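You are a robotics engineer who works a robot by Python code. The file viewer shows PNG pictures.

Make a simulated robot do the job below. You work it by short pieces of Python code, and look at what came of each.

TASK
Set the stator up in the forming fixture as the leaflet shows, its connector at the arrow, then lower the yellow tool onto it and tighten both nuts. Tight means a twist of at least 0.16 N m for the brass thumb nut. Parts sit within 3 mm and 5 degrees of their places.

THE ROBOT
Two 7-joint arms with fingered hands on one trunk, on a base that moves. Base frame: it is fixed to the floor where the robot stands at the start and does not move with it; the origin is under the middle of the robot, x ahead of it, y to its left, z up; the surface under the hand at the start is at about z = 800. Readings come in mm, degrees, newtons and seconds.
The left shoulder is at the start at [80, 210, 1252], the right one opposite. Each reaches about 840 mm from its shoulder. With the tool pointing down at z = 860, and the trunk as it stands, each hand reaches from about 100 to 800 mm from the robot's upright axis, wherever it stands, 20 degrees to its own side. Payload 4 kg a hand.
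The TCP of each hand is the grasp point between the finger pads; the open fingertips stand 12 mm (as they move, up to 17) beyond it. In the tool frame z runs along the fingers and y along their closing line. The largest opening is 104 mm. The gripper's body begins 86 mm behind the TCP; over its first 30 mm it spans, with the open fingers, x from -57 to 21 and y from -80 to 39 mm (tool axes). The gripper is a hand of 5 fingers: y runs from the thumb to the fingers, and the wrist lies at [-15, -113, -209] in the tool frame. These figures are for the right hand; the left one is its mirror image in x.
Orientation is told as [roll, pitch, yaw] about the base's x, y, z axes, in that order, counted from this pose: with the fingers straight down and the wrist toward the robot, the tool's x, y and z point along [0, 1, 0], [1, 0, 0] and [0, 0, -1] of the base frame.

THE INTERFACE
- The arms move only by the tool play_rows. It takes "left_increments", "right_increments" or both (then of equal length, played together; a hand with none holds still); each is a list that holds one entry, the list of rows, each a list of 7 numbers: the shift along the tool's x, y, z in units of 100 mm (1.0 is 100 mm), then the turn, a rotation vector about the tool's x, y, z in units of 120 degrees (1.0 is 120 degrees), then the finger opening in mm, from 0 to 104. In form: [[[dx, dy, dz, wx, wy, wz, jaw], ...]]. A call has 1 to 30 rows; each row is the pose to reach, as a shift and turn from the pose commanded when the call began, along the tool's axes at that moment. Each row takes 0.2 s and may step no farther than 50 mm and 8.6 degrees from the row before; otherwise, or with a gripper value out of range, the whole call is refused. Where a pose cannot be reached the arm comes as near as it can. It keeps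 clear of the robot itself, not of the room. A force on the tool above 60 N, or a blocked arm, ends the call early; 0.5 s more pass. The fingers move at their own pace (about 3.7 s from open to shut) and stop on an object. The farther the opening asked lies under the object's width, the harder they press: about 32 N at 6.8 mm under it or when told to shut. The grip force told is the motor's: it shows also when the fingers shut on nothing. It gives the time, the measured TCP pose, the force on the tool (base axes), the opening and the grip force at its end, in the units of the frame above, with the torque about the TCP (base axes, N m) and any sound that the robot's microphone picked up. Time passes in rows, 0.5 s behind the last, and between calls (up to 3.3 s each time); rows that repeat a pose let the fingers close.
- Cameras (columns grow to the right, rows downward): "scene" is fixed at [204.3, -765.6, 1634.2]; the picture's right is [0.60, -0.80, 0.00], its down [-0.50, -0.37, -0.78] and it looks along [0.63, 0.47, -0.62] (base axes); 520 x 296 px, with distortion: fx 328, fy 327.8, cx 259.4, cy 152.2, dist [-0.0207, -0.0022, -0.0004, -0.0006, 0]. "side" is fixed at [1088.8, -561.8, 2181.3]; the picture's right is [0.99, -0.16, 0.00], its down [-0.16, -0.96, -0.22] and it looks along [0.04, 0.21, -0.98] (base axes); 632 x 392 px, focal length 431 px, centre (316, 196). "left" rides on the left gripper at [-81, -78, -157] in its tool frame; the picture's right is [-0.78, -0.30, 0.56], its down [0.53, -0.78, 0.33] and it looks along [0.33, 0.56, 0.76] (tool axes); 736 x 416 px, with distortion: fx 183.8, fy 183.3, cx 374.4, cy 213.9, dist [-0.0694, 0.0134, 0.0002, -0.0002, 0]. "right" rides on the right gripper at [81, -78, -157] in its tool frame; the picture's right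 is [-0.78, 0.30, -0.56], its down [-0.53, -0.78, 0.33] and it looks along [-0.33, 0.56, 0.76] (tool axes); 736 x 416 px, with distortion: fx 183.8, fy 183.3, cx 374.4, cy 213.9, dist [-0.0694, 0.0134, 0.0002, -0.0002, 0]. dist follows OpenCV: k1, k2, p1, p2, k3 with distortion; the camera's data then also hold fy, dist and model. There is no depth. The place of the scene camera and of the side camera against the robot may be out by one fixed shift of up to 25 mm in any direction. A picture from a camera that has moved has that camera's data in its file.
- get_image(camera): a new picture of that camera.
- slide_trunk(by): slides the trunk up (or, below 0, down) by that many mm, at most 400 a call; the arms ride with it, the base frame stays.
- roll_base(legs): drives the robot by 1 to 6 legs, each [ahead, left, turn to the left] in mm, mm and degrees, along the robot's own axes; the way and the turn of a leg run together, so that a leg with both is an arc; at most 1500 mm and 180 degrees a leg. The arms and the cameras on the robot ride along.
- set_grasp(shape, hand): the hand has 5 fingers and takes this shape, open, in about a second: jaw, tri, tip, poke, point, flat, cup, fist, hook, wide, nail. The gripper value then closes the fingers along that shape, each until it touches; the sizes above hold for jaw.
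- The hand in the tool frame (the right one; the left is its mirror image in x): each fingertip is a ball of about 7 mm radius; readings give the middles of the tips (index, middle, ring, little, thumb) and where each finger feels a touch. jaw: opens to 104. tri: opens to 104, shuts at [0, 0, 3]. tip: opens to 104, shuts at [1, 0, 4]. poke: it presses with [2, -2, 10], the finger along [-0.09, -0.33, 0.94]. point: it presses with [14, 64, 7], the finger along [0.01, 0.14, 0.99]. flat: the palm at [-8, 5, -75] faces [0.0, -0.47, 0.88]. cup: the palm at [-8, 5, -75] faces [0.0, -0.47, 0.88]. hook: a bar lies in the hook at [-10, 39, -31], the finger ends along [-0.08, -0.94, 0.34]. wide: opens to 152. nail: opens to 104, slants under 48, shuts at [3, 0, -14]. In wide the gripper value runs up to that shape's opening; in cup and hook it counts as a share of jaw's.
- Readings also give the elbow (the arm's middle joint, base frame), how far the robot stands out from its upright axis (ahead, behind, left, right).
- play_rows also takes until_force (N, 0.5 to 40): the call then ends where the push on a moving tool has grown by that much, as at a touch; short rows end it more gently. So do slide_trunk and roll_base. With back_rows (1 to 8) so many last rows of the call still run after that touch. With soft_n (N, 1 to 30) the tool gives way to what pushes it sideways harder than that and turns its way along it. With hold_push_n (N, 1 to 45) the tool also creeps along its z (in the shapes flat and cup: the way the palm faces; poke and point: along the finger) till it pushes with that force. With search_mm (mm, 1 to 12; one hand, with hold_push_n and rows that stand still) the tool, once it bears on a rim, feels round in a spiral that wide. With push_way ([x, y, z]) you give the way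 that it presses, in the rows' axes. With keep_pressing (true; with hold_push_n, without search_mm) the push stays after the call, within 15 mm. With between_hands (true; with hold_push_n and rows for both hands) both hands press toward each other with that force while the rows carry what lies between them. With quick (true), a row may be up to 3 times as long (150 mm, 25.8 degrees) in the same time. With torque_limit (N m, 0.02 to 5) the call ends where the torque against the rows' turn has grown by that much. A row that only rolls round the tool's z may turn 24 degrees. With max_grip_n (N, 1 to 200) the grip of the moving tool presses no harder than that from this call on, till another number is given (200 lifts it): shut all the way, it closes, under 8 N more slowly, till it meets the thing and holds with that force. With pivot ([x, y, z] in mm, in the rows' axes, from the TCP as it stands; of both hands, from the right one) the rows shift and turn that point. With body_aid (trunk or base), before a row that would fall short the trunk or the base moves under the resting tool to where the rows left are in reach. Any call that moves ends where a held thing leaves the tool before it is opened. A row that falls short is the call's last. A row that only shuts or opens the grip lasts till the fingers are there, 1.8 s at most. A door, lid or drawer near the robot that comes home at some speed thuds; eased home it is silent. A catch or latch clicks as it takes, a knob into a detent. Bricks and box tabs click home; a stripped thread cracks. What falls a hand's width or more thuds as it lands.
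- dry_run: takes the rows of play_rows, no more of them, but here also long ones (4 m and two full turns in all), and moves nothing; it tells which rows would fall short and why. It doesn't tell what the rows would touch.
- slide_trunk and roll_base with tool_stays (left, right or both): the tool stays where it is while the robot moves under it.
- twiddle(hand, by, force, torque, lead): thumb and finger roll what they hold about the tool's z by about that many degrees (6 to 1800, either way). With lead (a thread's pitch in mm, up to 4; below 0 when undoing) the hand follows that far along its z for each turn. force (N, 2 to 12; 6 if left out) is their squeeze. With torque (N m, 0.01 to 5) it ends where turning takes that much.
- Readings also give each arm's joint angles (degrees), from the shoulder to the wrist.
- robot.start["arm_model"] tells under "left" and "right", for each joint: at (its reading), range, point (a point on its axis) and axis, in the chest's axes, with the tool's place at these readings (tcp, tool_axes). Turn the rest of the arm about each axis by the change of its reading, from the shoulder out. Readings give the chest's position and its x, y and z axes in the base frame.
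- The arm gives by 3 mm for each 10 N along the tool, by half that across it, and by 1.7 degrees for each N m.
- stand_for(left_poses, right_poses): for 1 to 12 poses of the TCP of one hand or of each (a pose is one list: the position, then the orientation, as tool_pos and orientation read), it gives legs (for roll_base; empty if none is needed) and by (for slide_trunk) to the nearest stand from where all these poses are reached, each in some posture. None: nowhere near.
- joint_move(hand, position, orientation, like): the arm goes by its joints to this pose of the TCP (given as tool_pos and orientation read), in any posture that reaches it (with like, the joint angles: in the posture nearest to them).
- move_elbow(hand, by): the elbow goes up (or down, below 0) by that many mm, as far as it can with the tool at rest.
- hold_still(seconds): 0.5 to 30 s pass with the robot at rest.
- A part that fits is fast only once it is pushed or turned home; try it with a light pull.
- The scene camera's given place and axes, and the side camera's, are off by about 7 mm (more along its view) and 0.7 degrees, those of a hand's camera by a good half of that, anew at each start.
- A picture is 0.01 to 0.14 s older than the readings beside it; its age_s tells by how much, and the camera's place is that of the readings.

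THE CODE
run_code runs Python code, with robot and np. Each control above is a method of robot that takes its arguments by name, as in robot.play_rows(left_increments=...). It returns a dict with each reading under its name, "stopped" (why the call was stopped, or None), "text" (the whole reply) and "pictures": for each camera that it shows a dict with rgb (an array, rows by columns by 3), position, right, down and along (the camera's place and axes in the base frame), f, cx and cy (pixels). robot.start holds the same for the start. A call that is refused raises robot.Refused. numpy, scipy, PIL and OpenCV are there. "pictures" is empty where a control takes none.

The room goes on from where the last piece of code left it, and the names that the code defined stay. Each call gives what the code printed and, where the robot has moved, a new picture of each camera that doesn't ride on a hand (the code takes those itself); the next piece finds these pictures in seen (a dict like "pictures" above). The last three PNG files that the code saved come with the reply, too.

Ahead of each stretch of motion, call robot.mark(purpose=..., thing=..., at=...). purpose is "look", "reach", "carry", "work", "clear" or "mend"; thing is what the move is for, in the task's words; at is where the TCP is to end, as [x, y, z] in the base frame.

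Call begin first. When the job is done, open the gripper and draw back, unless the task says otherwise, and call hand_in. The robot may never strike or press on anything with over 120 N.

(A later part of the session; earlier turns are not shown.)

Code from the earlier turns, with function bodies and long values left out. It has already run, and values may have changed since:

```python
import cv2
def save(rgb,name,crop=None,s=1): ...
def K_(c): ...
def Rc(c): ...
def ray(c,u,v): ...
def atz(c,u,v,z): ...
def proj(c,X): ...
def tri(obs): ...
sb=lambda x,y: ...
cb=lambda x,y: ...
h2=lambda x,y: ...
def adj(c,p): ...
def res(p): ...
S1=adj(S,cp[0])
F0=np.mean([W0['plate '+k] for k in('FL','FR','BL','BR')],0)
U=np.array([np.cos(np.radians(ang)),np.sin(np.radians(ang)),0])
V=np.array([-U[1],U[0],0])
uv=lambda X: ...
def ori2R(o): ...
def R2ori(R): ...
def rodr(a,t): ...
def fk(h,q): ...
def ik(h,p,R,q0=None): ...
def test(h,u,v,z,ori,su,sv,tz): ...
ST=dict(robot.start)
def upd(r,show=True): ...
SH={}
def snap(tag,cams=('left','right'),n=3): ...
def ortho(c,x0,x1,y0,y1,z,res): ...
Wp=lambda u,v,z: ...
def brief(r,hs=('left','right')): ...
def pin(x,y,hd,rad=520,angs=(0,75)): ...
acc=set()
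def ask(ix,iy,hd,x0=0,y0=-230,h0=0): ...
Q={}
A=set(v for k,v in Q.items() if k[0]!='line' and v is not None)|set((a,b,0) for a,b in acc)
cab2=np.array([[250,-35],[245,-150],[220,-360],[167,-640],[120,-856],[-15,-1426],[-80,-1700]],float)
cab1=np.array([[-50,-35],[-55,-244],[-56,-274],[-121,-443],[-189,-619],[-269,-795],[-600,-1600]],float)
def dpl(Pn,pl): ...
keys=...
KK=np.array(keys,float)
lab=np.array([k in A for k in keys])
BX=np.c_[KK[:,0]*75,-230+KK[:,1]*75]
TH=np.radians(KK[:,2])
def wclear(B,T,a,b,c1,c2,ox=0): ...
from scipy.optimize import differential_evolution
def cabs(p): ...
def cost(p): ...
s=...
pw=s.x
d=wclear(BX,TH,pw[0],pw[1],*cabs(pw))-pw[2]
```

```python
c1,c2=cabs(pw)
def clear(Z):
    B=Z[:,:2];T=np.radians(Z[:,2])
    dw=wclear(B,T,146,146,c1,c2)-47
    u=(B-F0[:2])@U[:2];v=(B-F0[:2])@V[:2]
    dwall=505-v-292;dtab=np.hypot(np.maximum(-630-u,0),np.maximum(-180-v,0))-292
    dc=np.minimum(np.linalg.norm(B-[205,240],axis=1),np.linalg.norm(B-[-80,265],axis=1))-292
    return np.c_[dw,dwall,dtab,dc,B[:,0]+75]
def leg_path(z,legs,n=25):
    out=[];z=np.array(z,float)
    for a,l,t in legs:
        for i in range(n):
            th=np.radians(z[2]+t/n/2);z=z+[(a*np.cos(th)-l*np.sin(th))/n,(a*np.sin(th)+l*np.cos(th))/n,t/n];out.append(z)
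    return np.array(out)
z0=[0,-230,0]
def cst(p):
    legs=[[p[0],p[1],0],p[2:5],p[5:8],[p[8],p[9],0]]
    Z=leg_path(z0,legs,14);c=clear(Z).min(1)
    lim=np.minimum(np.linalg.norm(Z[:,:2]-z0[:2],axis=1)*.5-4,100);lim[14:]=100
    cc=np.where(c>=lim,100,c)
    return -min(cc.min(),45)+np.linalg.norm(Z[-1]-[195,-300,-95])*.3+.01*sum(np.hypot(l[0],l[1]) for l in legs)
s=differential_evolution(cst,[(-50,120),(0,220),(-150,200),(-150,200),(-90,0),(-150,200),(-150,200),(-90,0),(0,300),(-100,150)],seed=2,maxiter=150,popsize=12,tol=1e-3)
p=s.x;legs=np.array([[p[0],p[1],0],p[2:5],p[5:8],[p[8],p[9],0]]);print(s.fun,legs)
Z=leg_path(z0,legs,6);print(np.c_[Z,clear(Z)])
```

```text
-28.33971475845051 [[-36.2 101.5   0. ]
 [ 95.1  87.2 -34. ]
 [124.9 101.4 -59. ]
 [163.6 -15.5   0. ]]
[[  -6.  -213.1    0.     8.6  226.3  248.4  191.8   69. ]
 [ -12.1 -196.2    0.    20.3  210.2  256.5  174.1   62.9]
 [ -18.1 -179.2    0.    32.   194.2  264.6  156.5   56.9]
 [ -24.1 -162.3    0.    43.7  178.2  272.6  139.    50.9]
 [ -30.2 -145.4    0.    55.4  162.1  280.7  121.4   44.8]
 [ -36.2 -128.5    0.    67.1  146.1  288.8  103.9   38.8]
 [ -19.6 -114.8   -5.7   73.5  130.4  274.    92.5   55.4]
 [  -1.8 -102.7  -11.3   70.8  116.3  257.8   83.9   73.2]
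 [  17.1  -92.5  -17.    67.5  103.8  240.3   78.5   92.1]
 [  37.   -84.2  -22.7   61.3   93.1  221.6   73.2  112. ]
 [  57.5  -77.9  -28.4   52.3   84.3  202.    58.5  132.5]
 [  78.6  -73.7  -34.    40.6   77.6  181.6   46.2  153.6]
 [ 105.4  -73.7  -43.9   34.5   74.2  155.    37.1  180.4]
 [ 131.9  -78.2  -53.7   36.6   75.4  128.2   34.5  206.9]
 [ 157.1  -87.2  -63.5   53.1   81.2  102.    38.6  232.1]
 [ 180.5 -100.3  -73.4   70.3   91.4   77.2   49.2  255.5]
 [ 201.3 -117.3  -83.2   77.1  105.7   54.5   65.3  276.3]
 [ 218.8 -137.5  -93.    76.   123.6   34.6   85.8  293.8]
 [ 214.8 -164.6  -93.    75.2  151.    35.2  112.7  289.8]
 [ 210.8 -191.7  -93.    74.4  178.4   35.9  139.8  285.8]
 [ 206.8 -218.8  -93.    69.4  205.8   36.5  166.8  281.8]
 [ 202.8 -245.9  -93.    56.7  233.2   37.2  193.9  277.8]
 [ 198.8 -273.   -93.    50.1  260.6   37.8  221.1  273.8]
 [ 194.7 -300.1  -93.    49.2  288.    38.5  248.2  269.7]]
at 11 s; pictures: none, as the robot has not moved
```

```python
def basepose():
    a=np.array(ST['chest axes']);c=np.array(ST['chest position']);hd=np.degrees(np.arctan2(a[0][1],a[0][0]))
    return np.array([c[0]-3.5*a[0][0],c[1]-3.5*a[0][1],hd])
def arc_to(z,t):
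    d=np.array(t[:2])-z[:2];dt=np.radians(t[2]-z[2]);m=np.radians(z[2])+dt/2
    k=1 if abs(dt)<1e-6 else (dt/2)/np.sin(dt/2)
    return [float(k*(d[0]*np.cos(m)+d[1]*np.sin(m))),float(k*(-d[0]*np.sin(m)+d[1]*np.cos(m))),float(t[2]-z[2])]
def drive(ts,**kw):
    z=basepose();legs=[]
    for t in ts:legs.append(arc_to(z,t));z=np.array(t,float)
    r=brief(robot.roll_base(legs=legs,**kw));print('base',basepose());return r
robot.mark(purpose='mend',thing='way round the floor cables to the bench front',at=[340,-783,1165])
r=drive([[-25,-135,0],[79,-74,-34]])
if r['stopped'] is None and np.linalg.norm(basepose()-[79,-74,-34])<20:
    r=drive([[215,-135,-93],[195,-300,-97]])
snap('s3',('left','right','side','scene'))
save(SH['s3_left']['rgb'],'a.png',None,2);save(SH['s3_right']['rgb'],'b.png',None,2)
```

```text
t 13.5 stopped: None base [75.1, -74.6, -33.2] chest [77.0, -76.6, 1350.9]
left [554.0, -214.2, 1165.3] [0.1, 0.0, -33.4] F [0.2, 0.4, 0.7] T [-0.03, -0.02, -0.01] open 103.7 grip 0.1
right [346.1, -602.0, 1228.5] [0.2, 0.0, -33.4] F [-0.5, -0.3, -0.3] T [0.0, 0.02, 0.0] open 103.5 grip 0.1
  > stops so far: 2
base [ 74.1 -74.7 -33.2]
t 18.5 stopped: None base [197.3, -304.5, -97.8] chest [191.9, -307.5, 1351.3]
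left [273.3, -796.6, 1163.6] [0.1, 0.2, -97.8] F [-0.4, -0.4, -0.5] T [0.02, 0.02, 0.02] open 103.7 grip 0.1
right [-166.1, -774.6, 1228.0] [0.0, 0.2, -97.9] F [-0.1, 1.0, -0.1] T [-0.02, 0.0, 0.0] open 103.5 grip 0.1
  > stops so far: 2
base [ 192.4 -304.   -97.8]
at 18 s; pictures: scene, side, a.png, b.png
```

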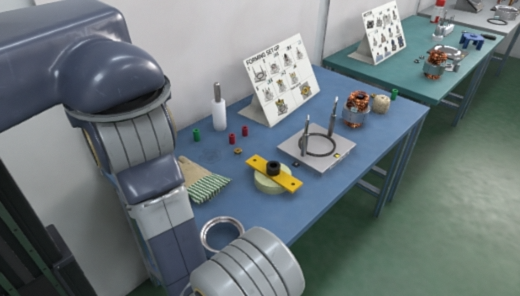

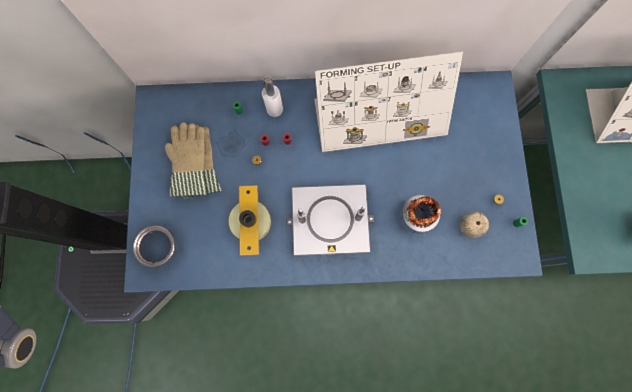

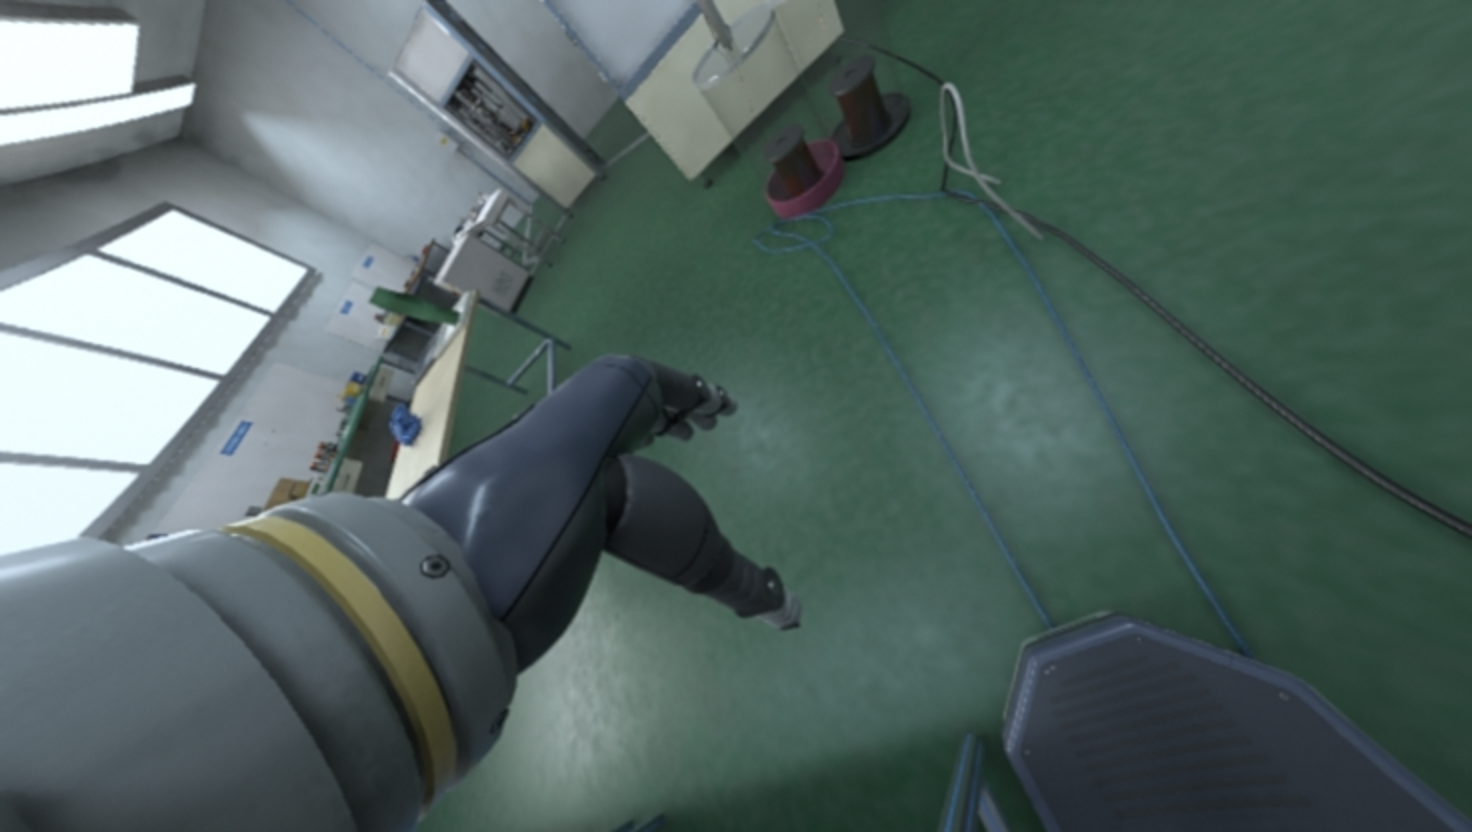

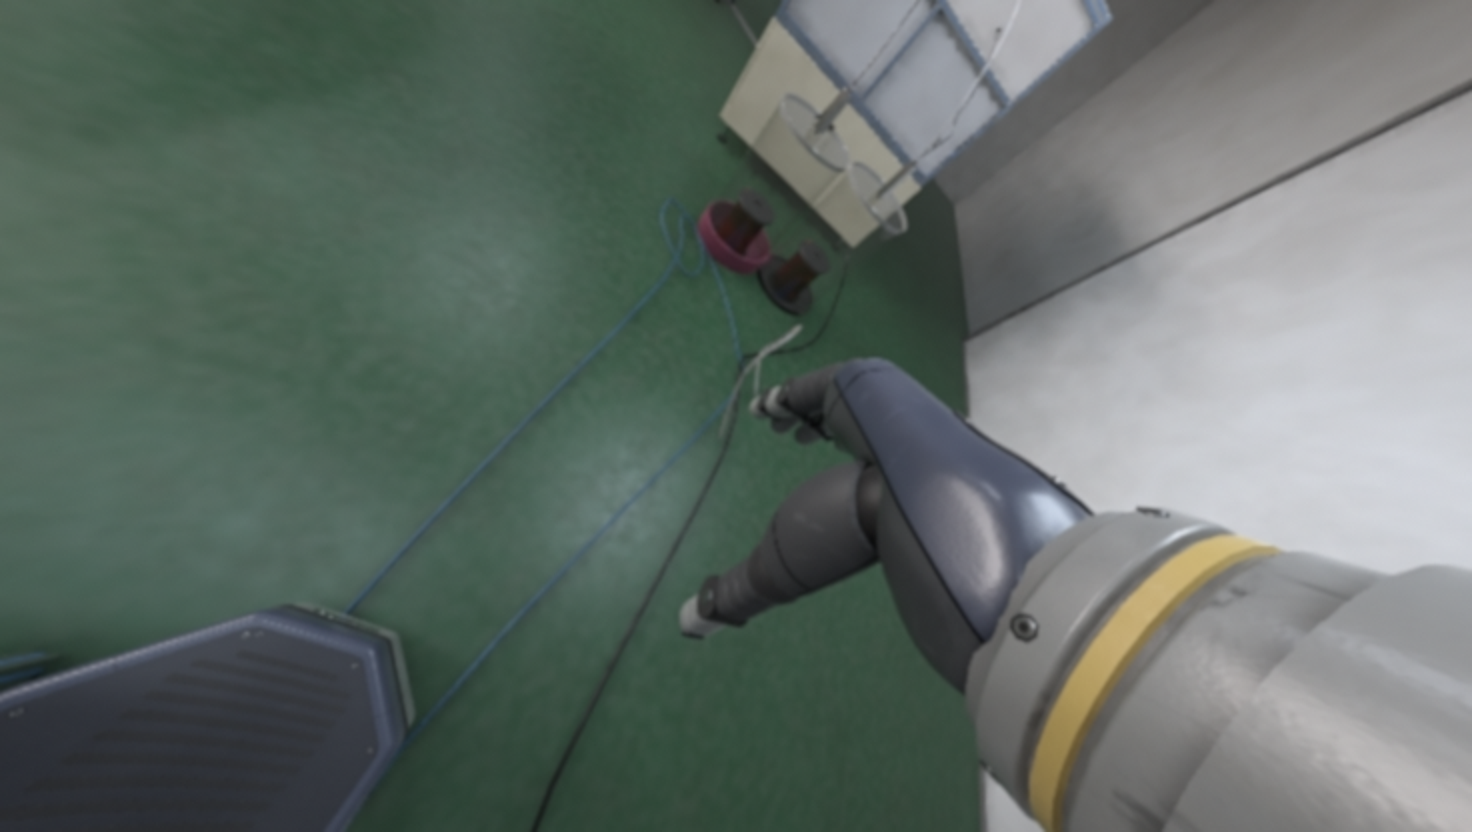

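```python
def gridded(c,x0,x1,y0,y1,z,res,g=.7,step=200):
    im=np.ascontiguousarray((255*(ortho(c,x0,x1,y0,y1,z,res)/255)**g).astype(np.uint8))
    for x in np.arange(np.ceil(x0/step)*step,x1,step):
        for y in np.arange(np.ceil(y0/step)*step,y1,step):
            cv2.drawMarker(im,(int((x-x0)/res),int((y1-y)/res)),(255,255,0),cv2.MARKER_CROSS,6)
        cv2.putText(im,'%d'%x,(int((x-x0)/res)-12,12),0,.4,(255,255,0))
    for y in np.arange(np.ceil(y0/step)*step,y1,step):cv2.putText(im,'%d'%y,(0,int((y1-y)/res)-3),0,.4,(255,255,0))
    return im
save(np.hstack([gridded(SH[k],-1100,500,-3200,-500,0,2.2) for k in('s3_left','s3_right')]),'a.png')
snap('s3',('left','right'),10)
save((SH['s3_left']['rgb']*1.8).clip(0,255),'b.png',(360,60,540,160),8)
save((SH['s3_right']['rgb']*2.2).clip(0,255),'c.png',(300,80,430,220),8)
```

```text
at 18 s; pictures: a.png, b.png, c.png
```

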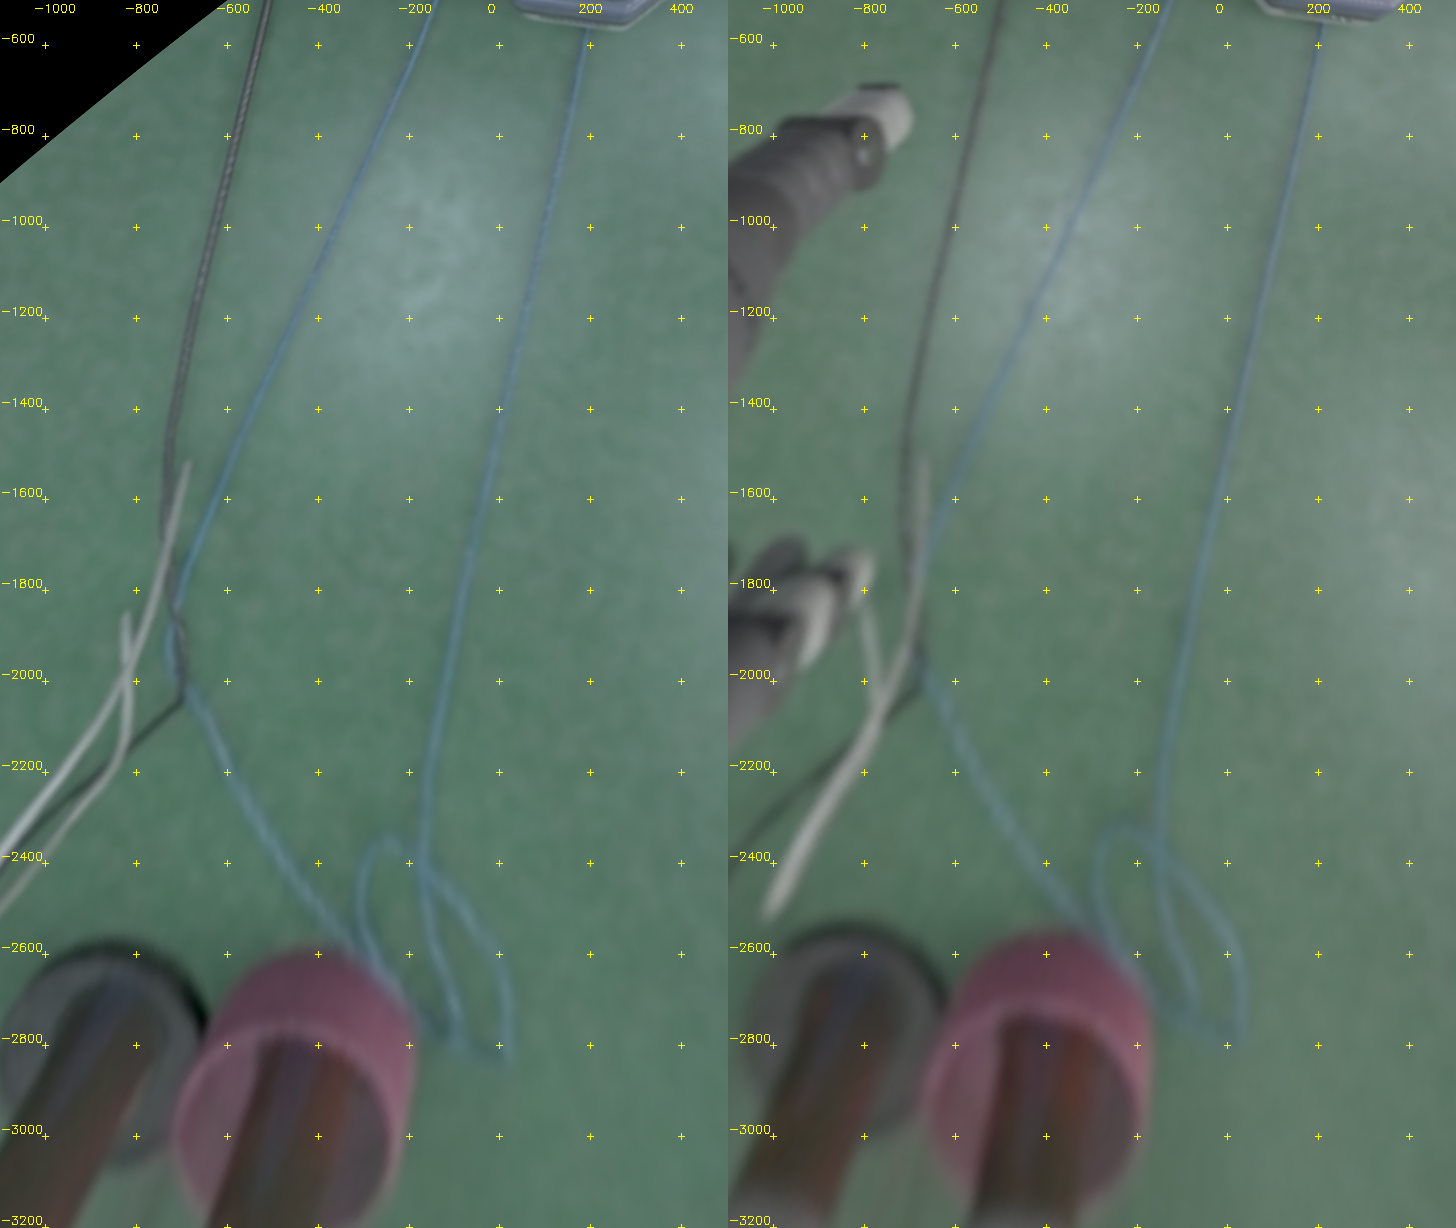

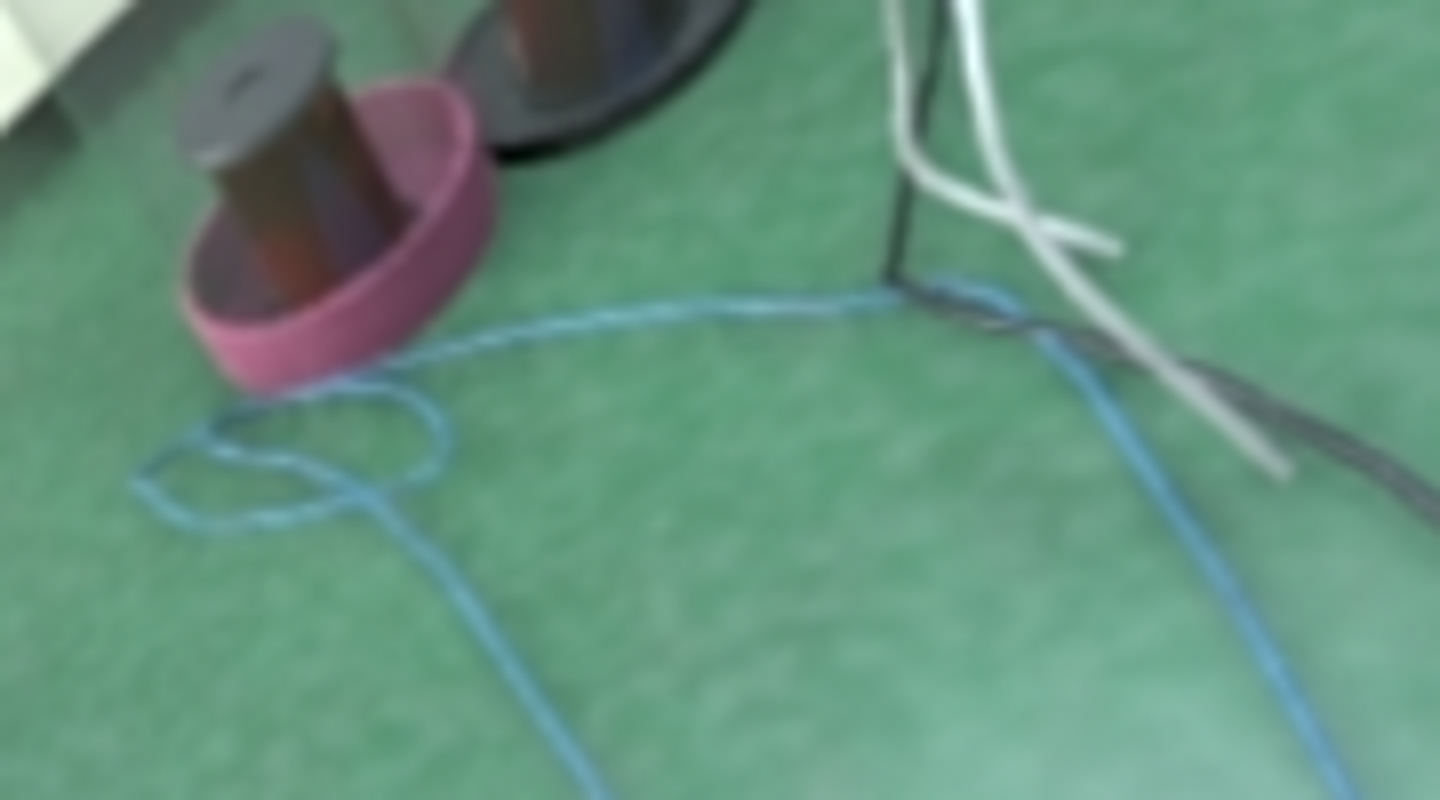

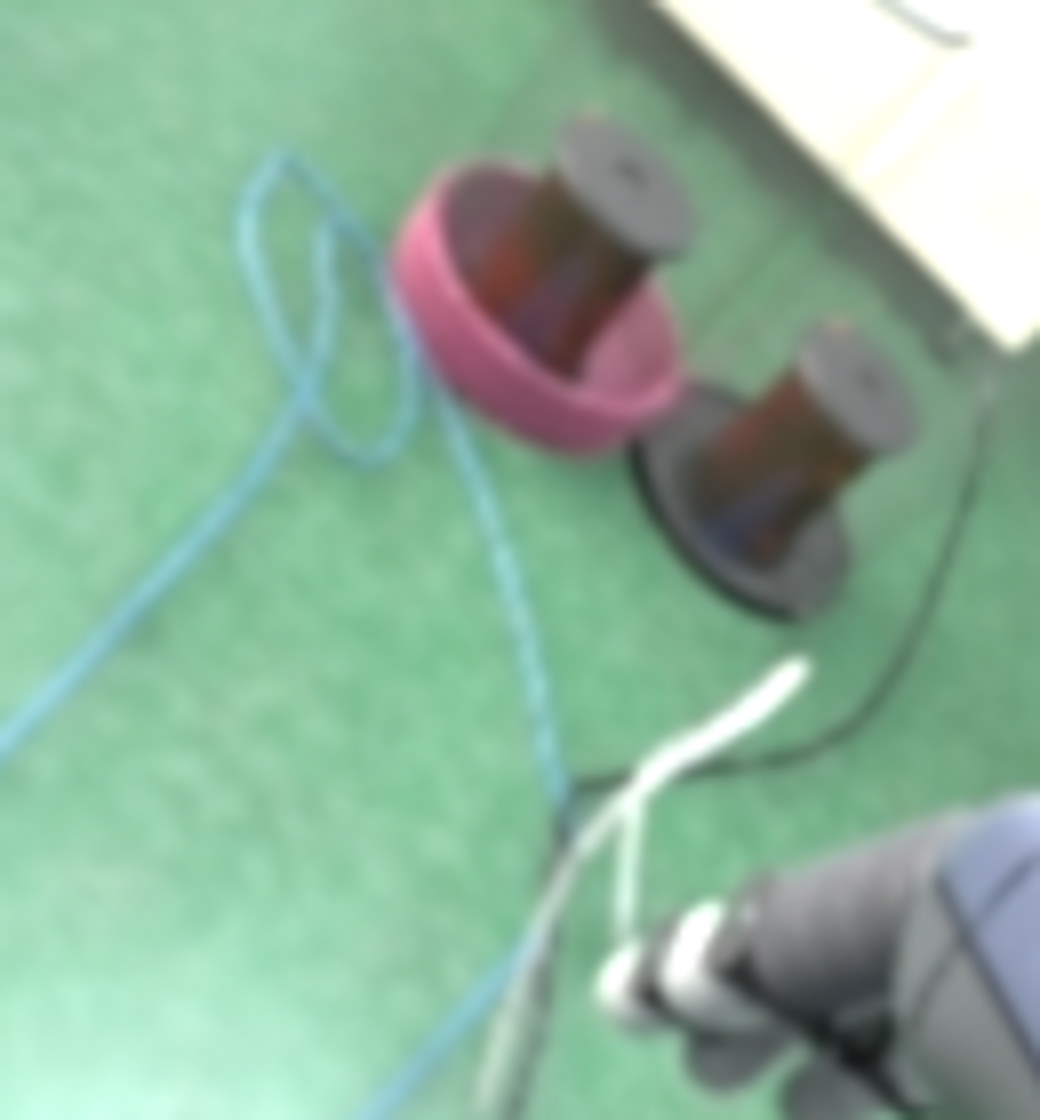

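```python
bz=basepose()
def ask2(ia,il,dh):
    h=np.radians(bz[2]);x=bz[0]+75*(ia*np.cos(h)-il*np.sin(h));y=bz[1]+75*(ia*np.sin(h)+il*np.cos(h));hd=bz[2]+dh
    r=pin(x-150*np.cos(np.radians(hd)),y-150*np.sin(np.radians(hd)),hd,670);L=r['legs']
    if L is None:return (x,y,hd),None
    l=np.sum(L,0) if len(L) else np.zeros(3)
    return (x,y,hd),(round(l[0]/75),round(l[1]/75),round(l[2]))
Q2={}
for dh in(0,15,-15,30,-30,60,-60):
    for ia in range(6,17):
        for il in range(-1,5):Q2[(ia,il,dh)]=ask2(ia,il,dh)
A2=set(v[1] for v in Q2.values())
for ia in range(6,17):print(ia,' |'.join(''.join(' .' if (ia,il,dh) in A2 else ' #' for il in range(-1,5)) for dh in(0,15,-15,30,-30,60,-60)))
def wheels(z):
    t=np.radians(z[2]+np.array([45,135,225,315]));return np.c_[z[0]+206.4*np.cos(t),z[1]+206.4*np.sin(t)]
Wa=np.vstack([wheels(v[0]) for k,v in Q2.items() if k in A2]+[wheels((k[0]*75,-230+k[1]*75,k[2])) for k in A])
im=np.full((1000,500,3),255,np.uint8);f=lambda x,y:(int((x+400)/2),int((300-y)/2))
for w in Wa:cv2.circle(im,f(*w),2,(0,130,0),-1)
for c in(c1,c2):cv2.polylines(im,[np.array([f(*q) for q in c])],False,(0,0,255),1)
save(im,'a.png')
save(np.hstack([gridded(SH[k],-3000,2000,-6500,0,0,7,step=500) for k in('s3_left','s3_right')]),'b.png')
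```

```text
6  # . . # . . | # . # # # . | # . . # # . | . # # . # . | # . # . # . | # . # . # . | . # # . # .
7  . . . # . . | # . # # # . | # . . # . . | # # # . # . | # . # . # . | # . # . # . | # # # . # .
8  . . . # . . | # . # # # . | # . # # . . | # # # . # . | # . # # # . | # . # # # . | # # # . # .
9  . . . # . . | # . # # # . | # . # # . . | # # # # # . | # . # # # . | # . # # # . | # # # # # .
10  . . # # . . | # . # # . . | . . # # . . | # # . # # . | # . # # # . | # . # # # . | # # . # # .
11  . . # # . . | # . # # . . | . . # # . . | # # . # # . | # . # # . . | # . # # . . | # # . # # .
12  . . # # . . | # . # # . . | . . # # . . | # # . # . . | # # # # . . | # # # # . . | # # . # . .
13  . . # # . . | # . # # . . | . . # # . . | # # . # . . | # # # # . . | # # # # . . | # # . # . .
14  . . # # . . | . . # # . . | . . # # . . | # # . # . . | # # # # . . | # # # # . . | # # . # . .
15  . . # # . . | . # # # . . | . . # # . . | # # . # . . | # # . # . . | # # . # . . | # # . # . .
16  # # # # # # | # # # # # # | # # # # # # | # # . # . . | # # . # . . | # # . # . . | # # . # . .
at 18 s; pictures: scene, side, a.png, b.png
```

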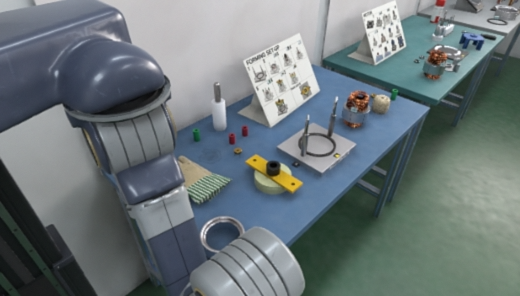

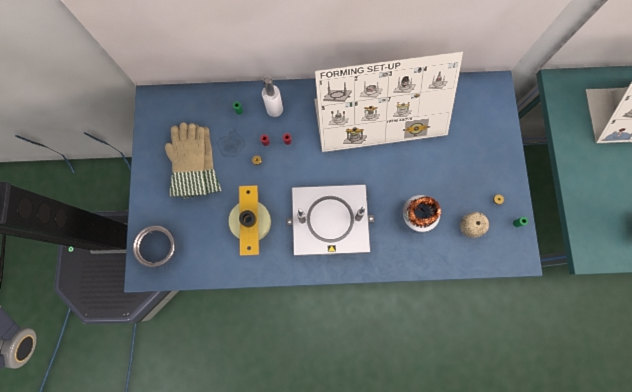

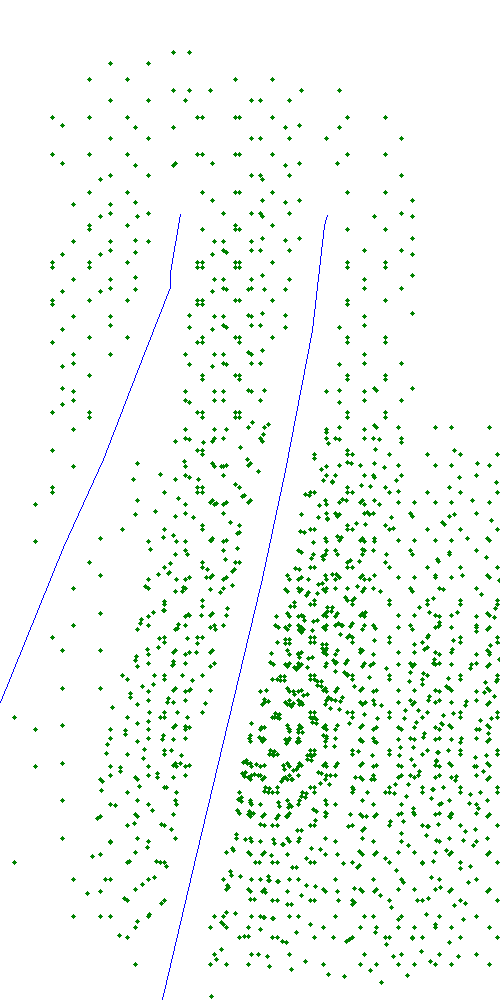

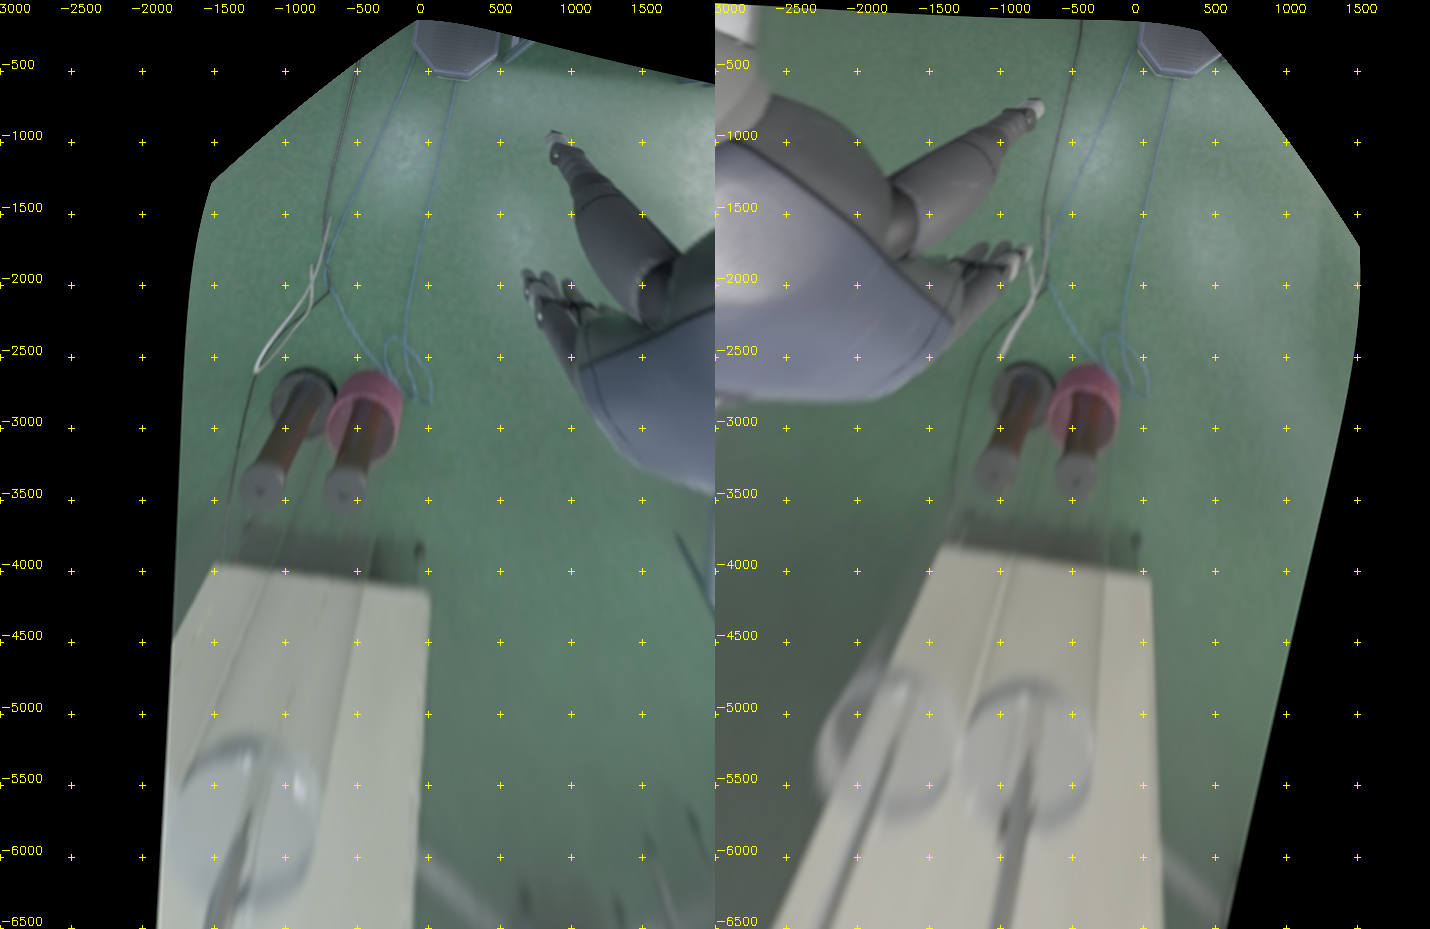

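```python
def view(c,az,el,fov,W=1400,H=900):
    a,e=np.radians([az,el]);fw=np.array([np.cos(a)*np.cos(e),np.sin(a)*np.cos(e),np.sin(e)]);rt=np.array([np.sin(a),-np.cos(a),0]);dn=np.cross(fw,rt)
    f=W/2/np.tan(np.radians(fov/2));X,Y=np.meshgrid(np.arange(W)-W/2,np.arange(H)-H/2)
    D=fw+X.reshape(-1,1)/f*rt+Y.reshape(-1,1)/f*dn;p=proj(c,c['position']+D*1000);p[D@c['along']<.05]=-10;p=np.clip(p,-100,5000)
    im=cv2.remap(np.asarray(c['rgb'],np.float32),p[:,0].reshape(H,W).astype(np.float32),p[:,1].reshape(H,W).astype(np.float32),cv2.INTER_CUBIC).clip(0,255)
    return dict(rgb=im,position=np.array(c['position']),right=rt,down=dn,along=fw,f=f,cx=W/2,cy=H/2)
v1=view(SH['s3_left'],-75,-10,70);v2=view(SH['s3_right'],-112,-12,70);v3=view(SH['s0_right'],-45,-10,80)
for v,n in((v1,'a.png'),(v2,'b.png'),(v3,'c.png')):save(255*(v['rgb']/255)**.75,n)
```

```text
at 18 s; pictures: a.png, b.png, c.png
```

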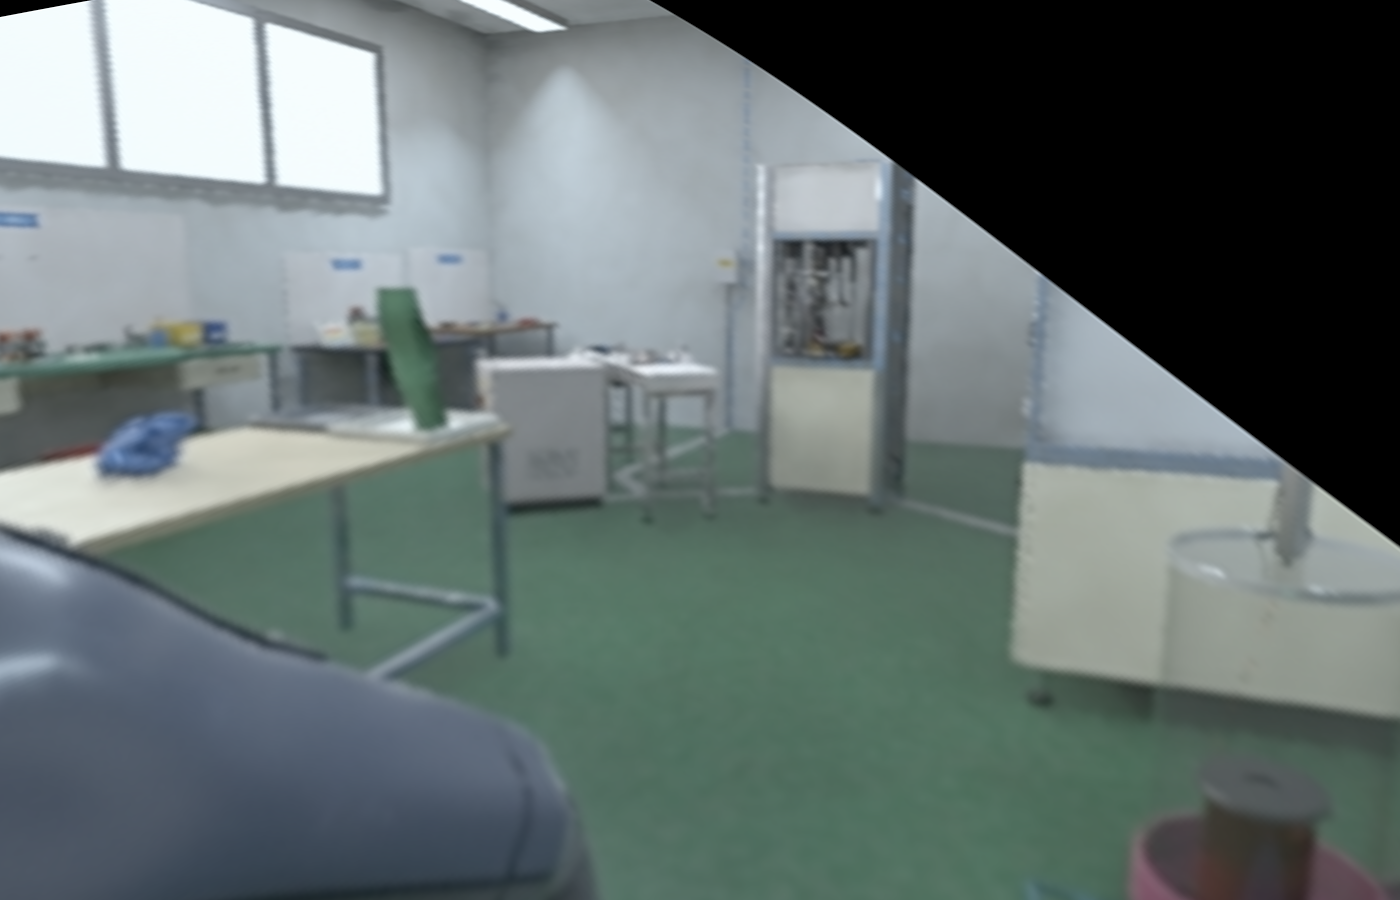

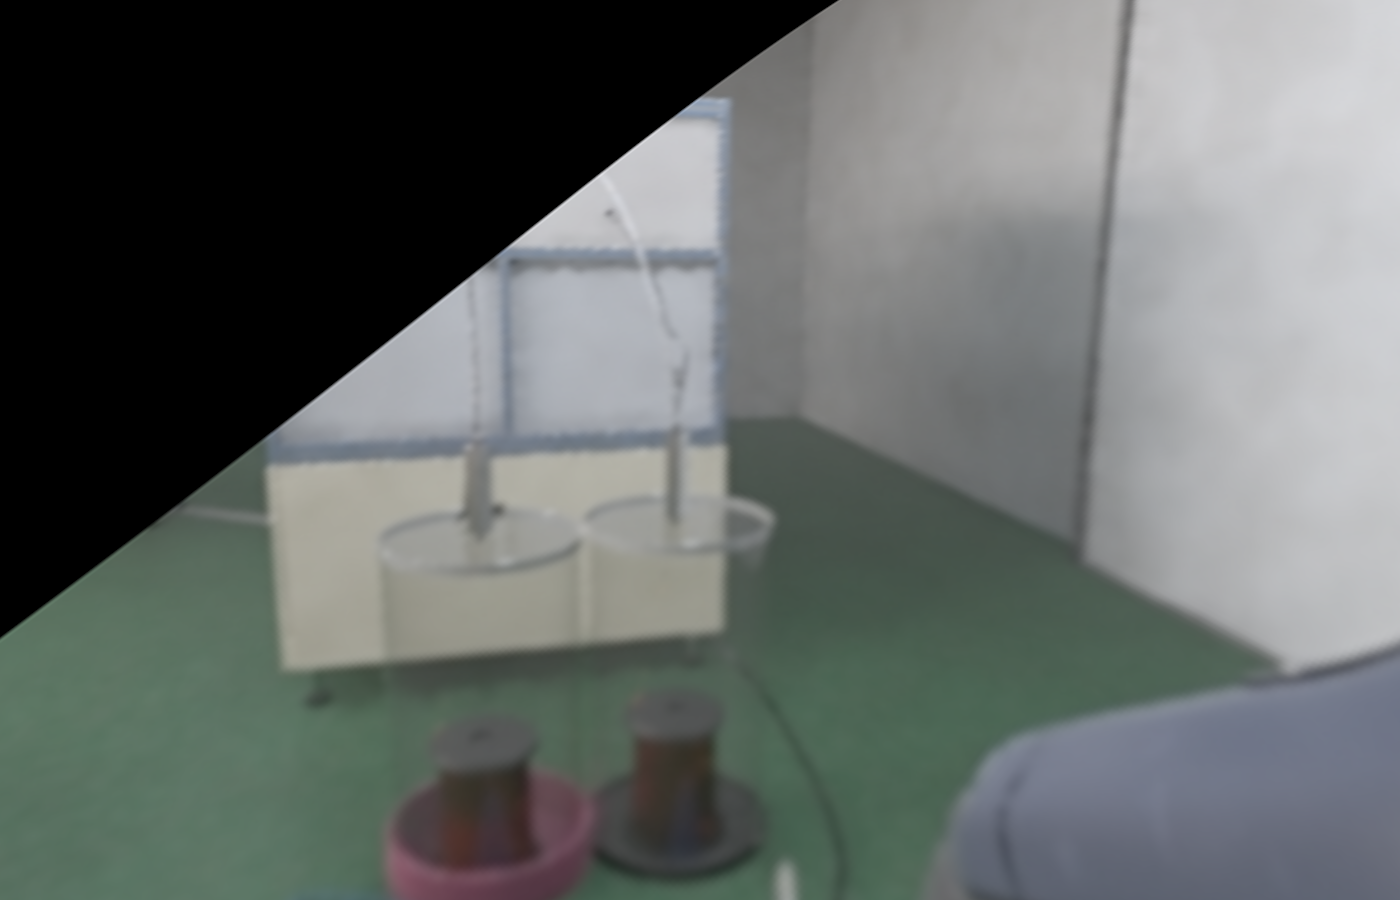

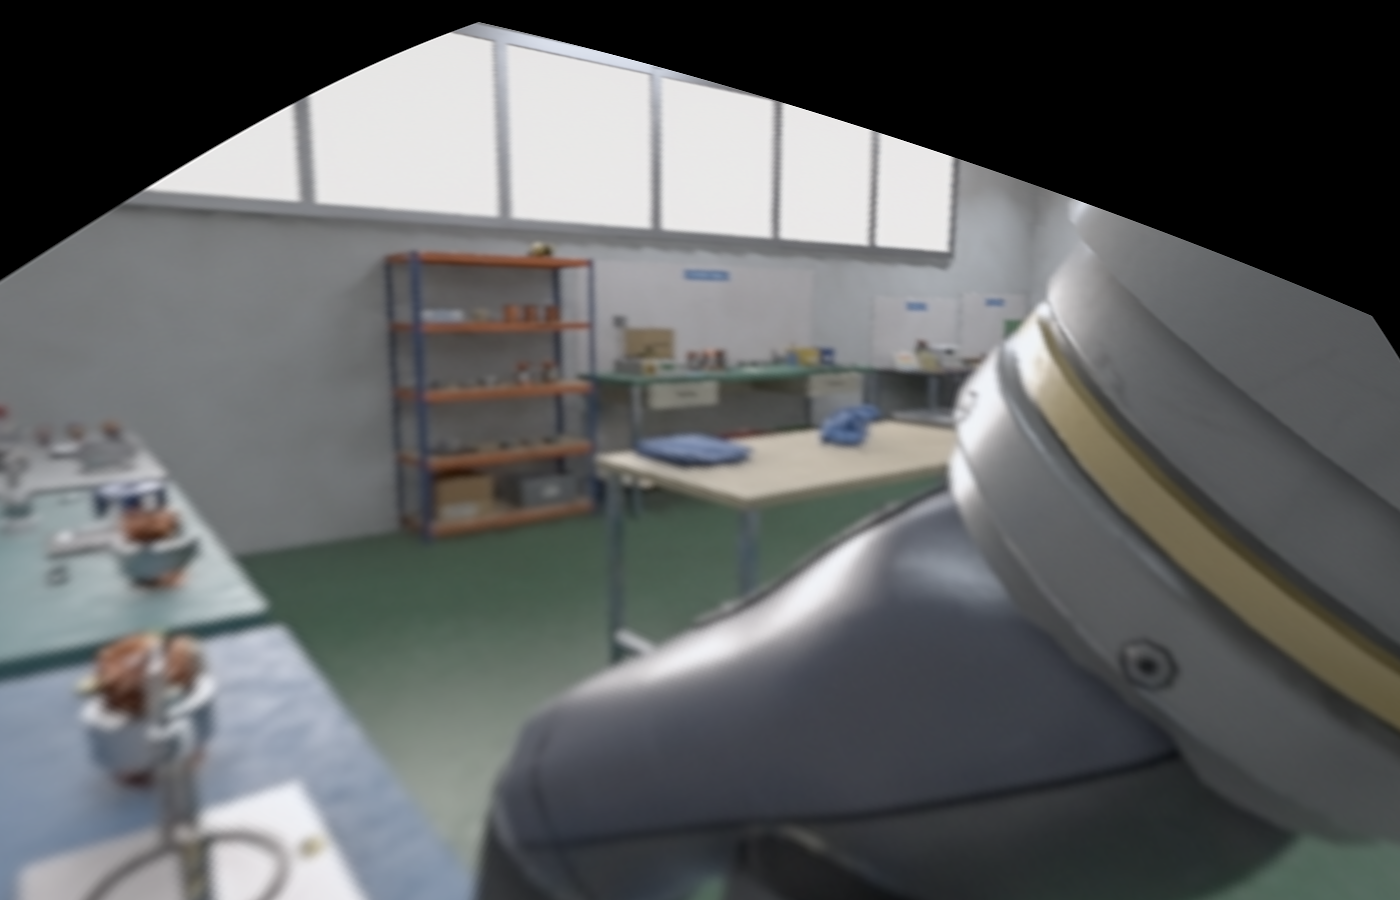

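```python
robot.mark(purpose='mend',thing='way round the floor cables to the bench front',at=[40,-1890,1165])
r=drive([[182,-600,-101],[103,-1000,-103]])
if r['stopped'] is None:r=drive([[5,-1400,-103]])
snap('s4',('left','right'),6)
save(np.hstack([gridded(SH[k],-1500,700,-4000,-1200,0,3) for k in('s4_left','s4_right')]),'a.png')
save(SH['s4_left']['rgb'],'b.png',None,2)
```

```text
t 23.9 stopped: None base [100.8, -1002.8, -102.8] chest [99.8, -1007.6, 1352.2]
left [137.4, -1502.3, 1164.2] [0.0, 0.1, -102.9] F [0.2, 0.9, 0.5] T [-0.02, 0.02, 0.03] open 103.7 grip 0.0
right [-298.3, -1441.2, 1228.9] [0.1, 0.2, -102.9] F [0.7, 0.4, 0.4] T [0.01, 0.0, -0.03] open 103.5 grip 0.1
  > stops so far: 2
base [  100.6 -1004.2  -102.9]
t 27.1 stopped: None base [3.6, -1403.5, -103.3] chest [2.5, -1405.5, 1351.3]
left [38.1, -1901.4, 1166.1] [0.1, 0.1, -103.3] F [-0.2, 0.4, 0.5] T [-0.01, 0.02, -0.01] open 103.7 grip 0.0
right [-399.2, -1836.4, 1229.9] [0.1, 0.0, -103.4] F [-1.4, 0.4, 0.3] T [0.0, 0.01, -0.02] open 103.5 grip 0.1
  > stops so far: 2
base [    3.3 -1402.1  -103.3]
at 27 s; pictures: scene, side, a.png, b.png
```

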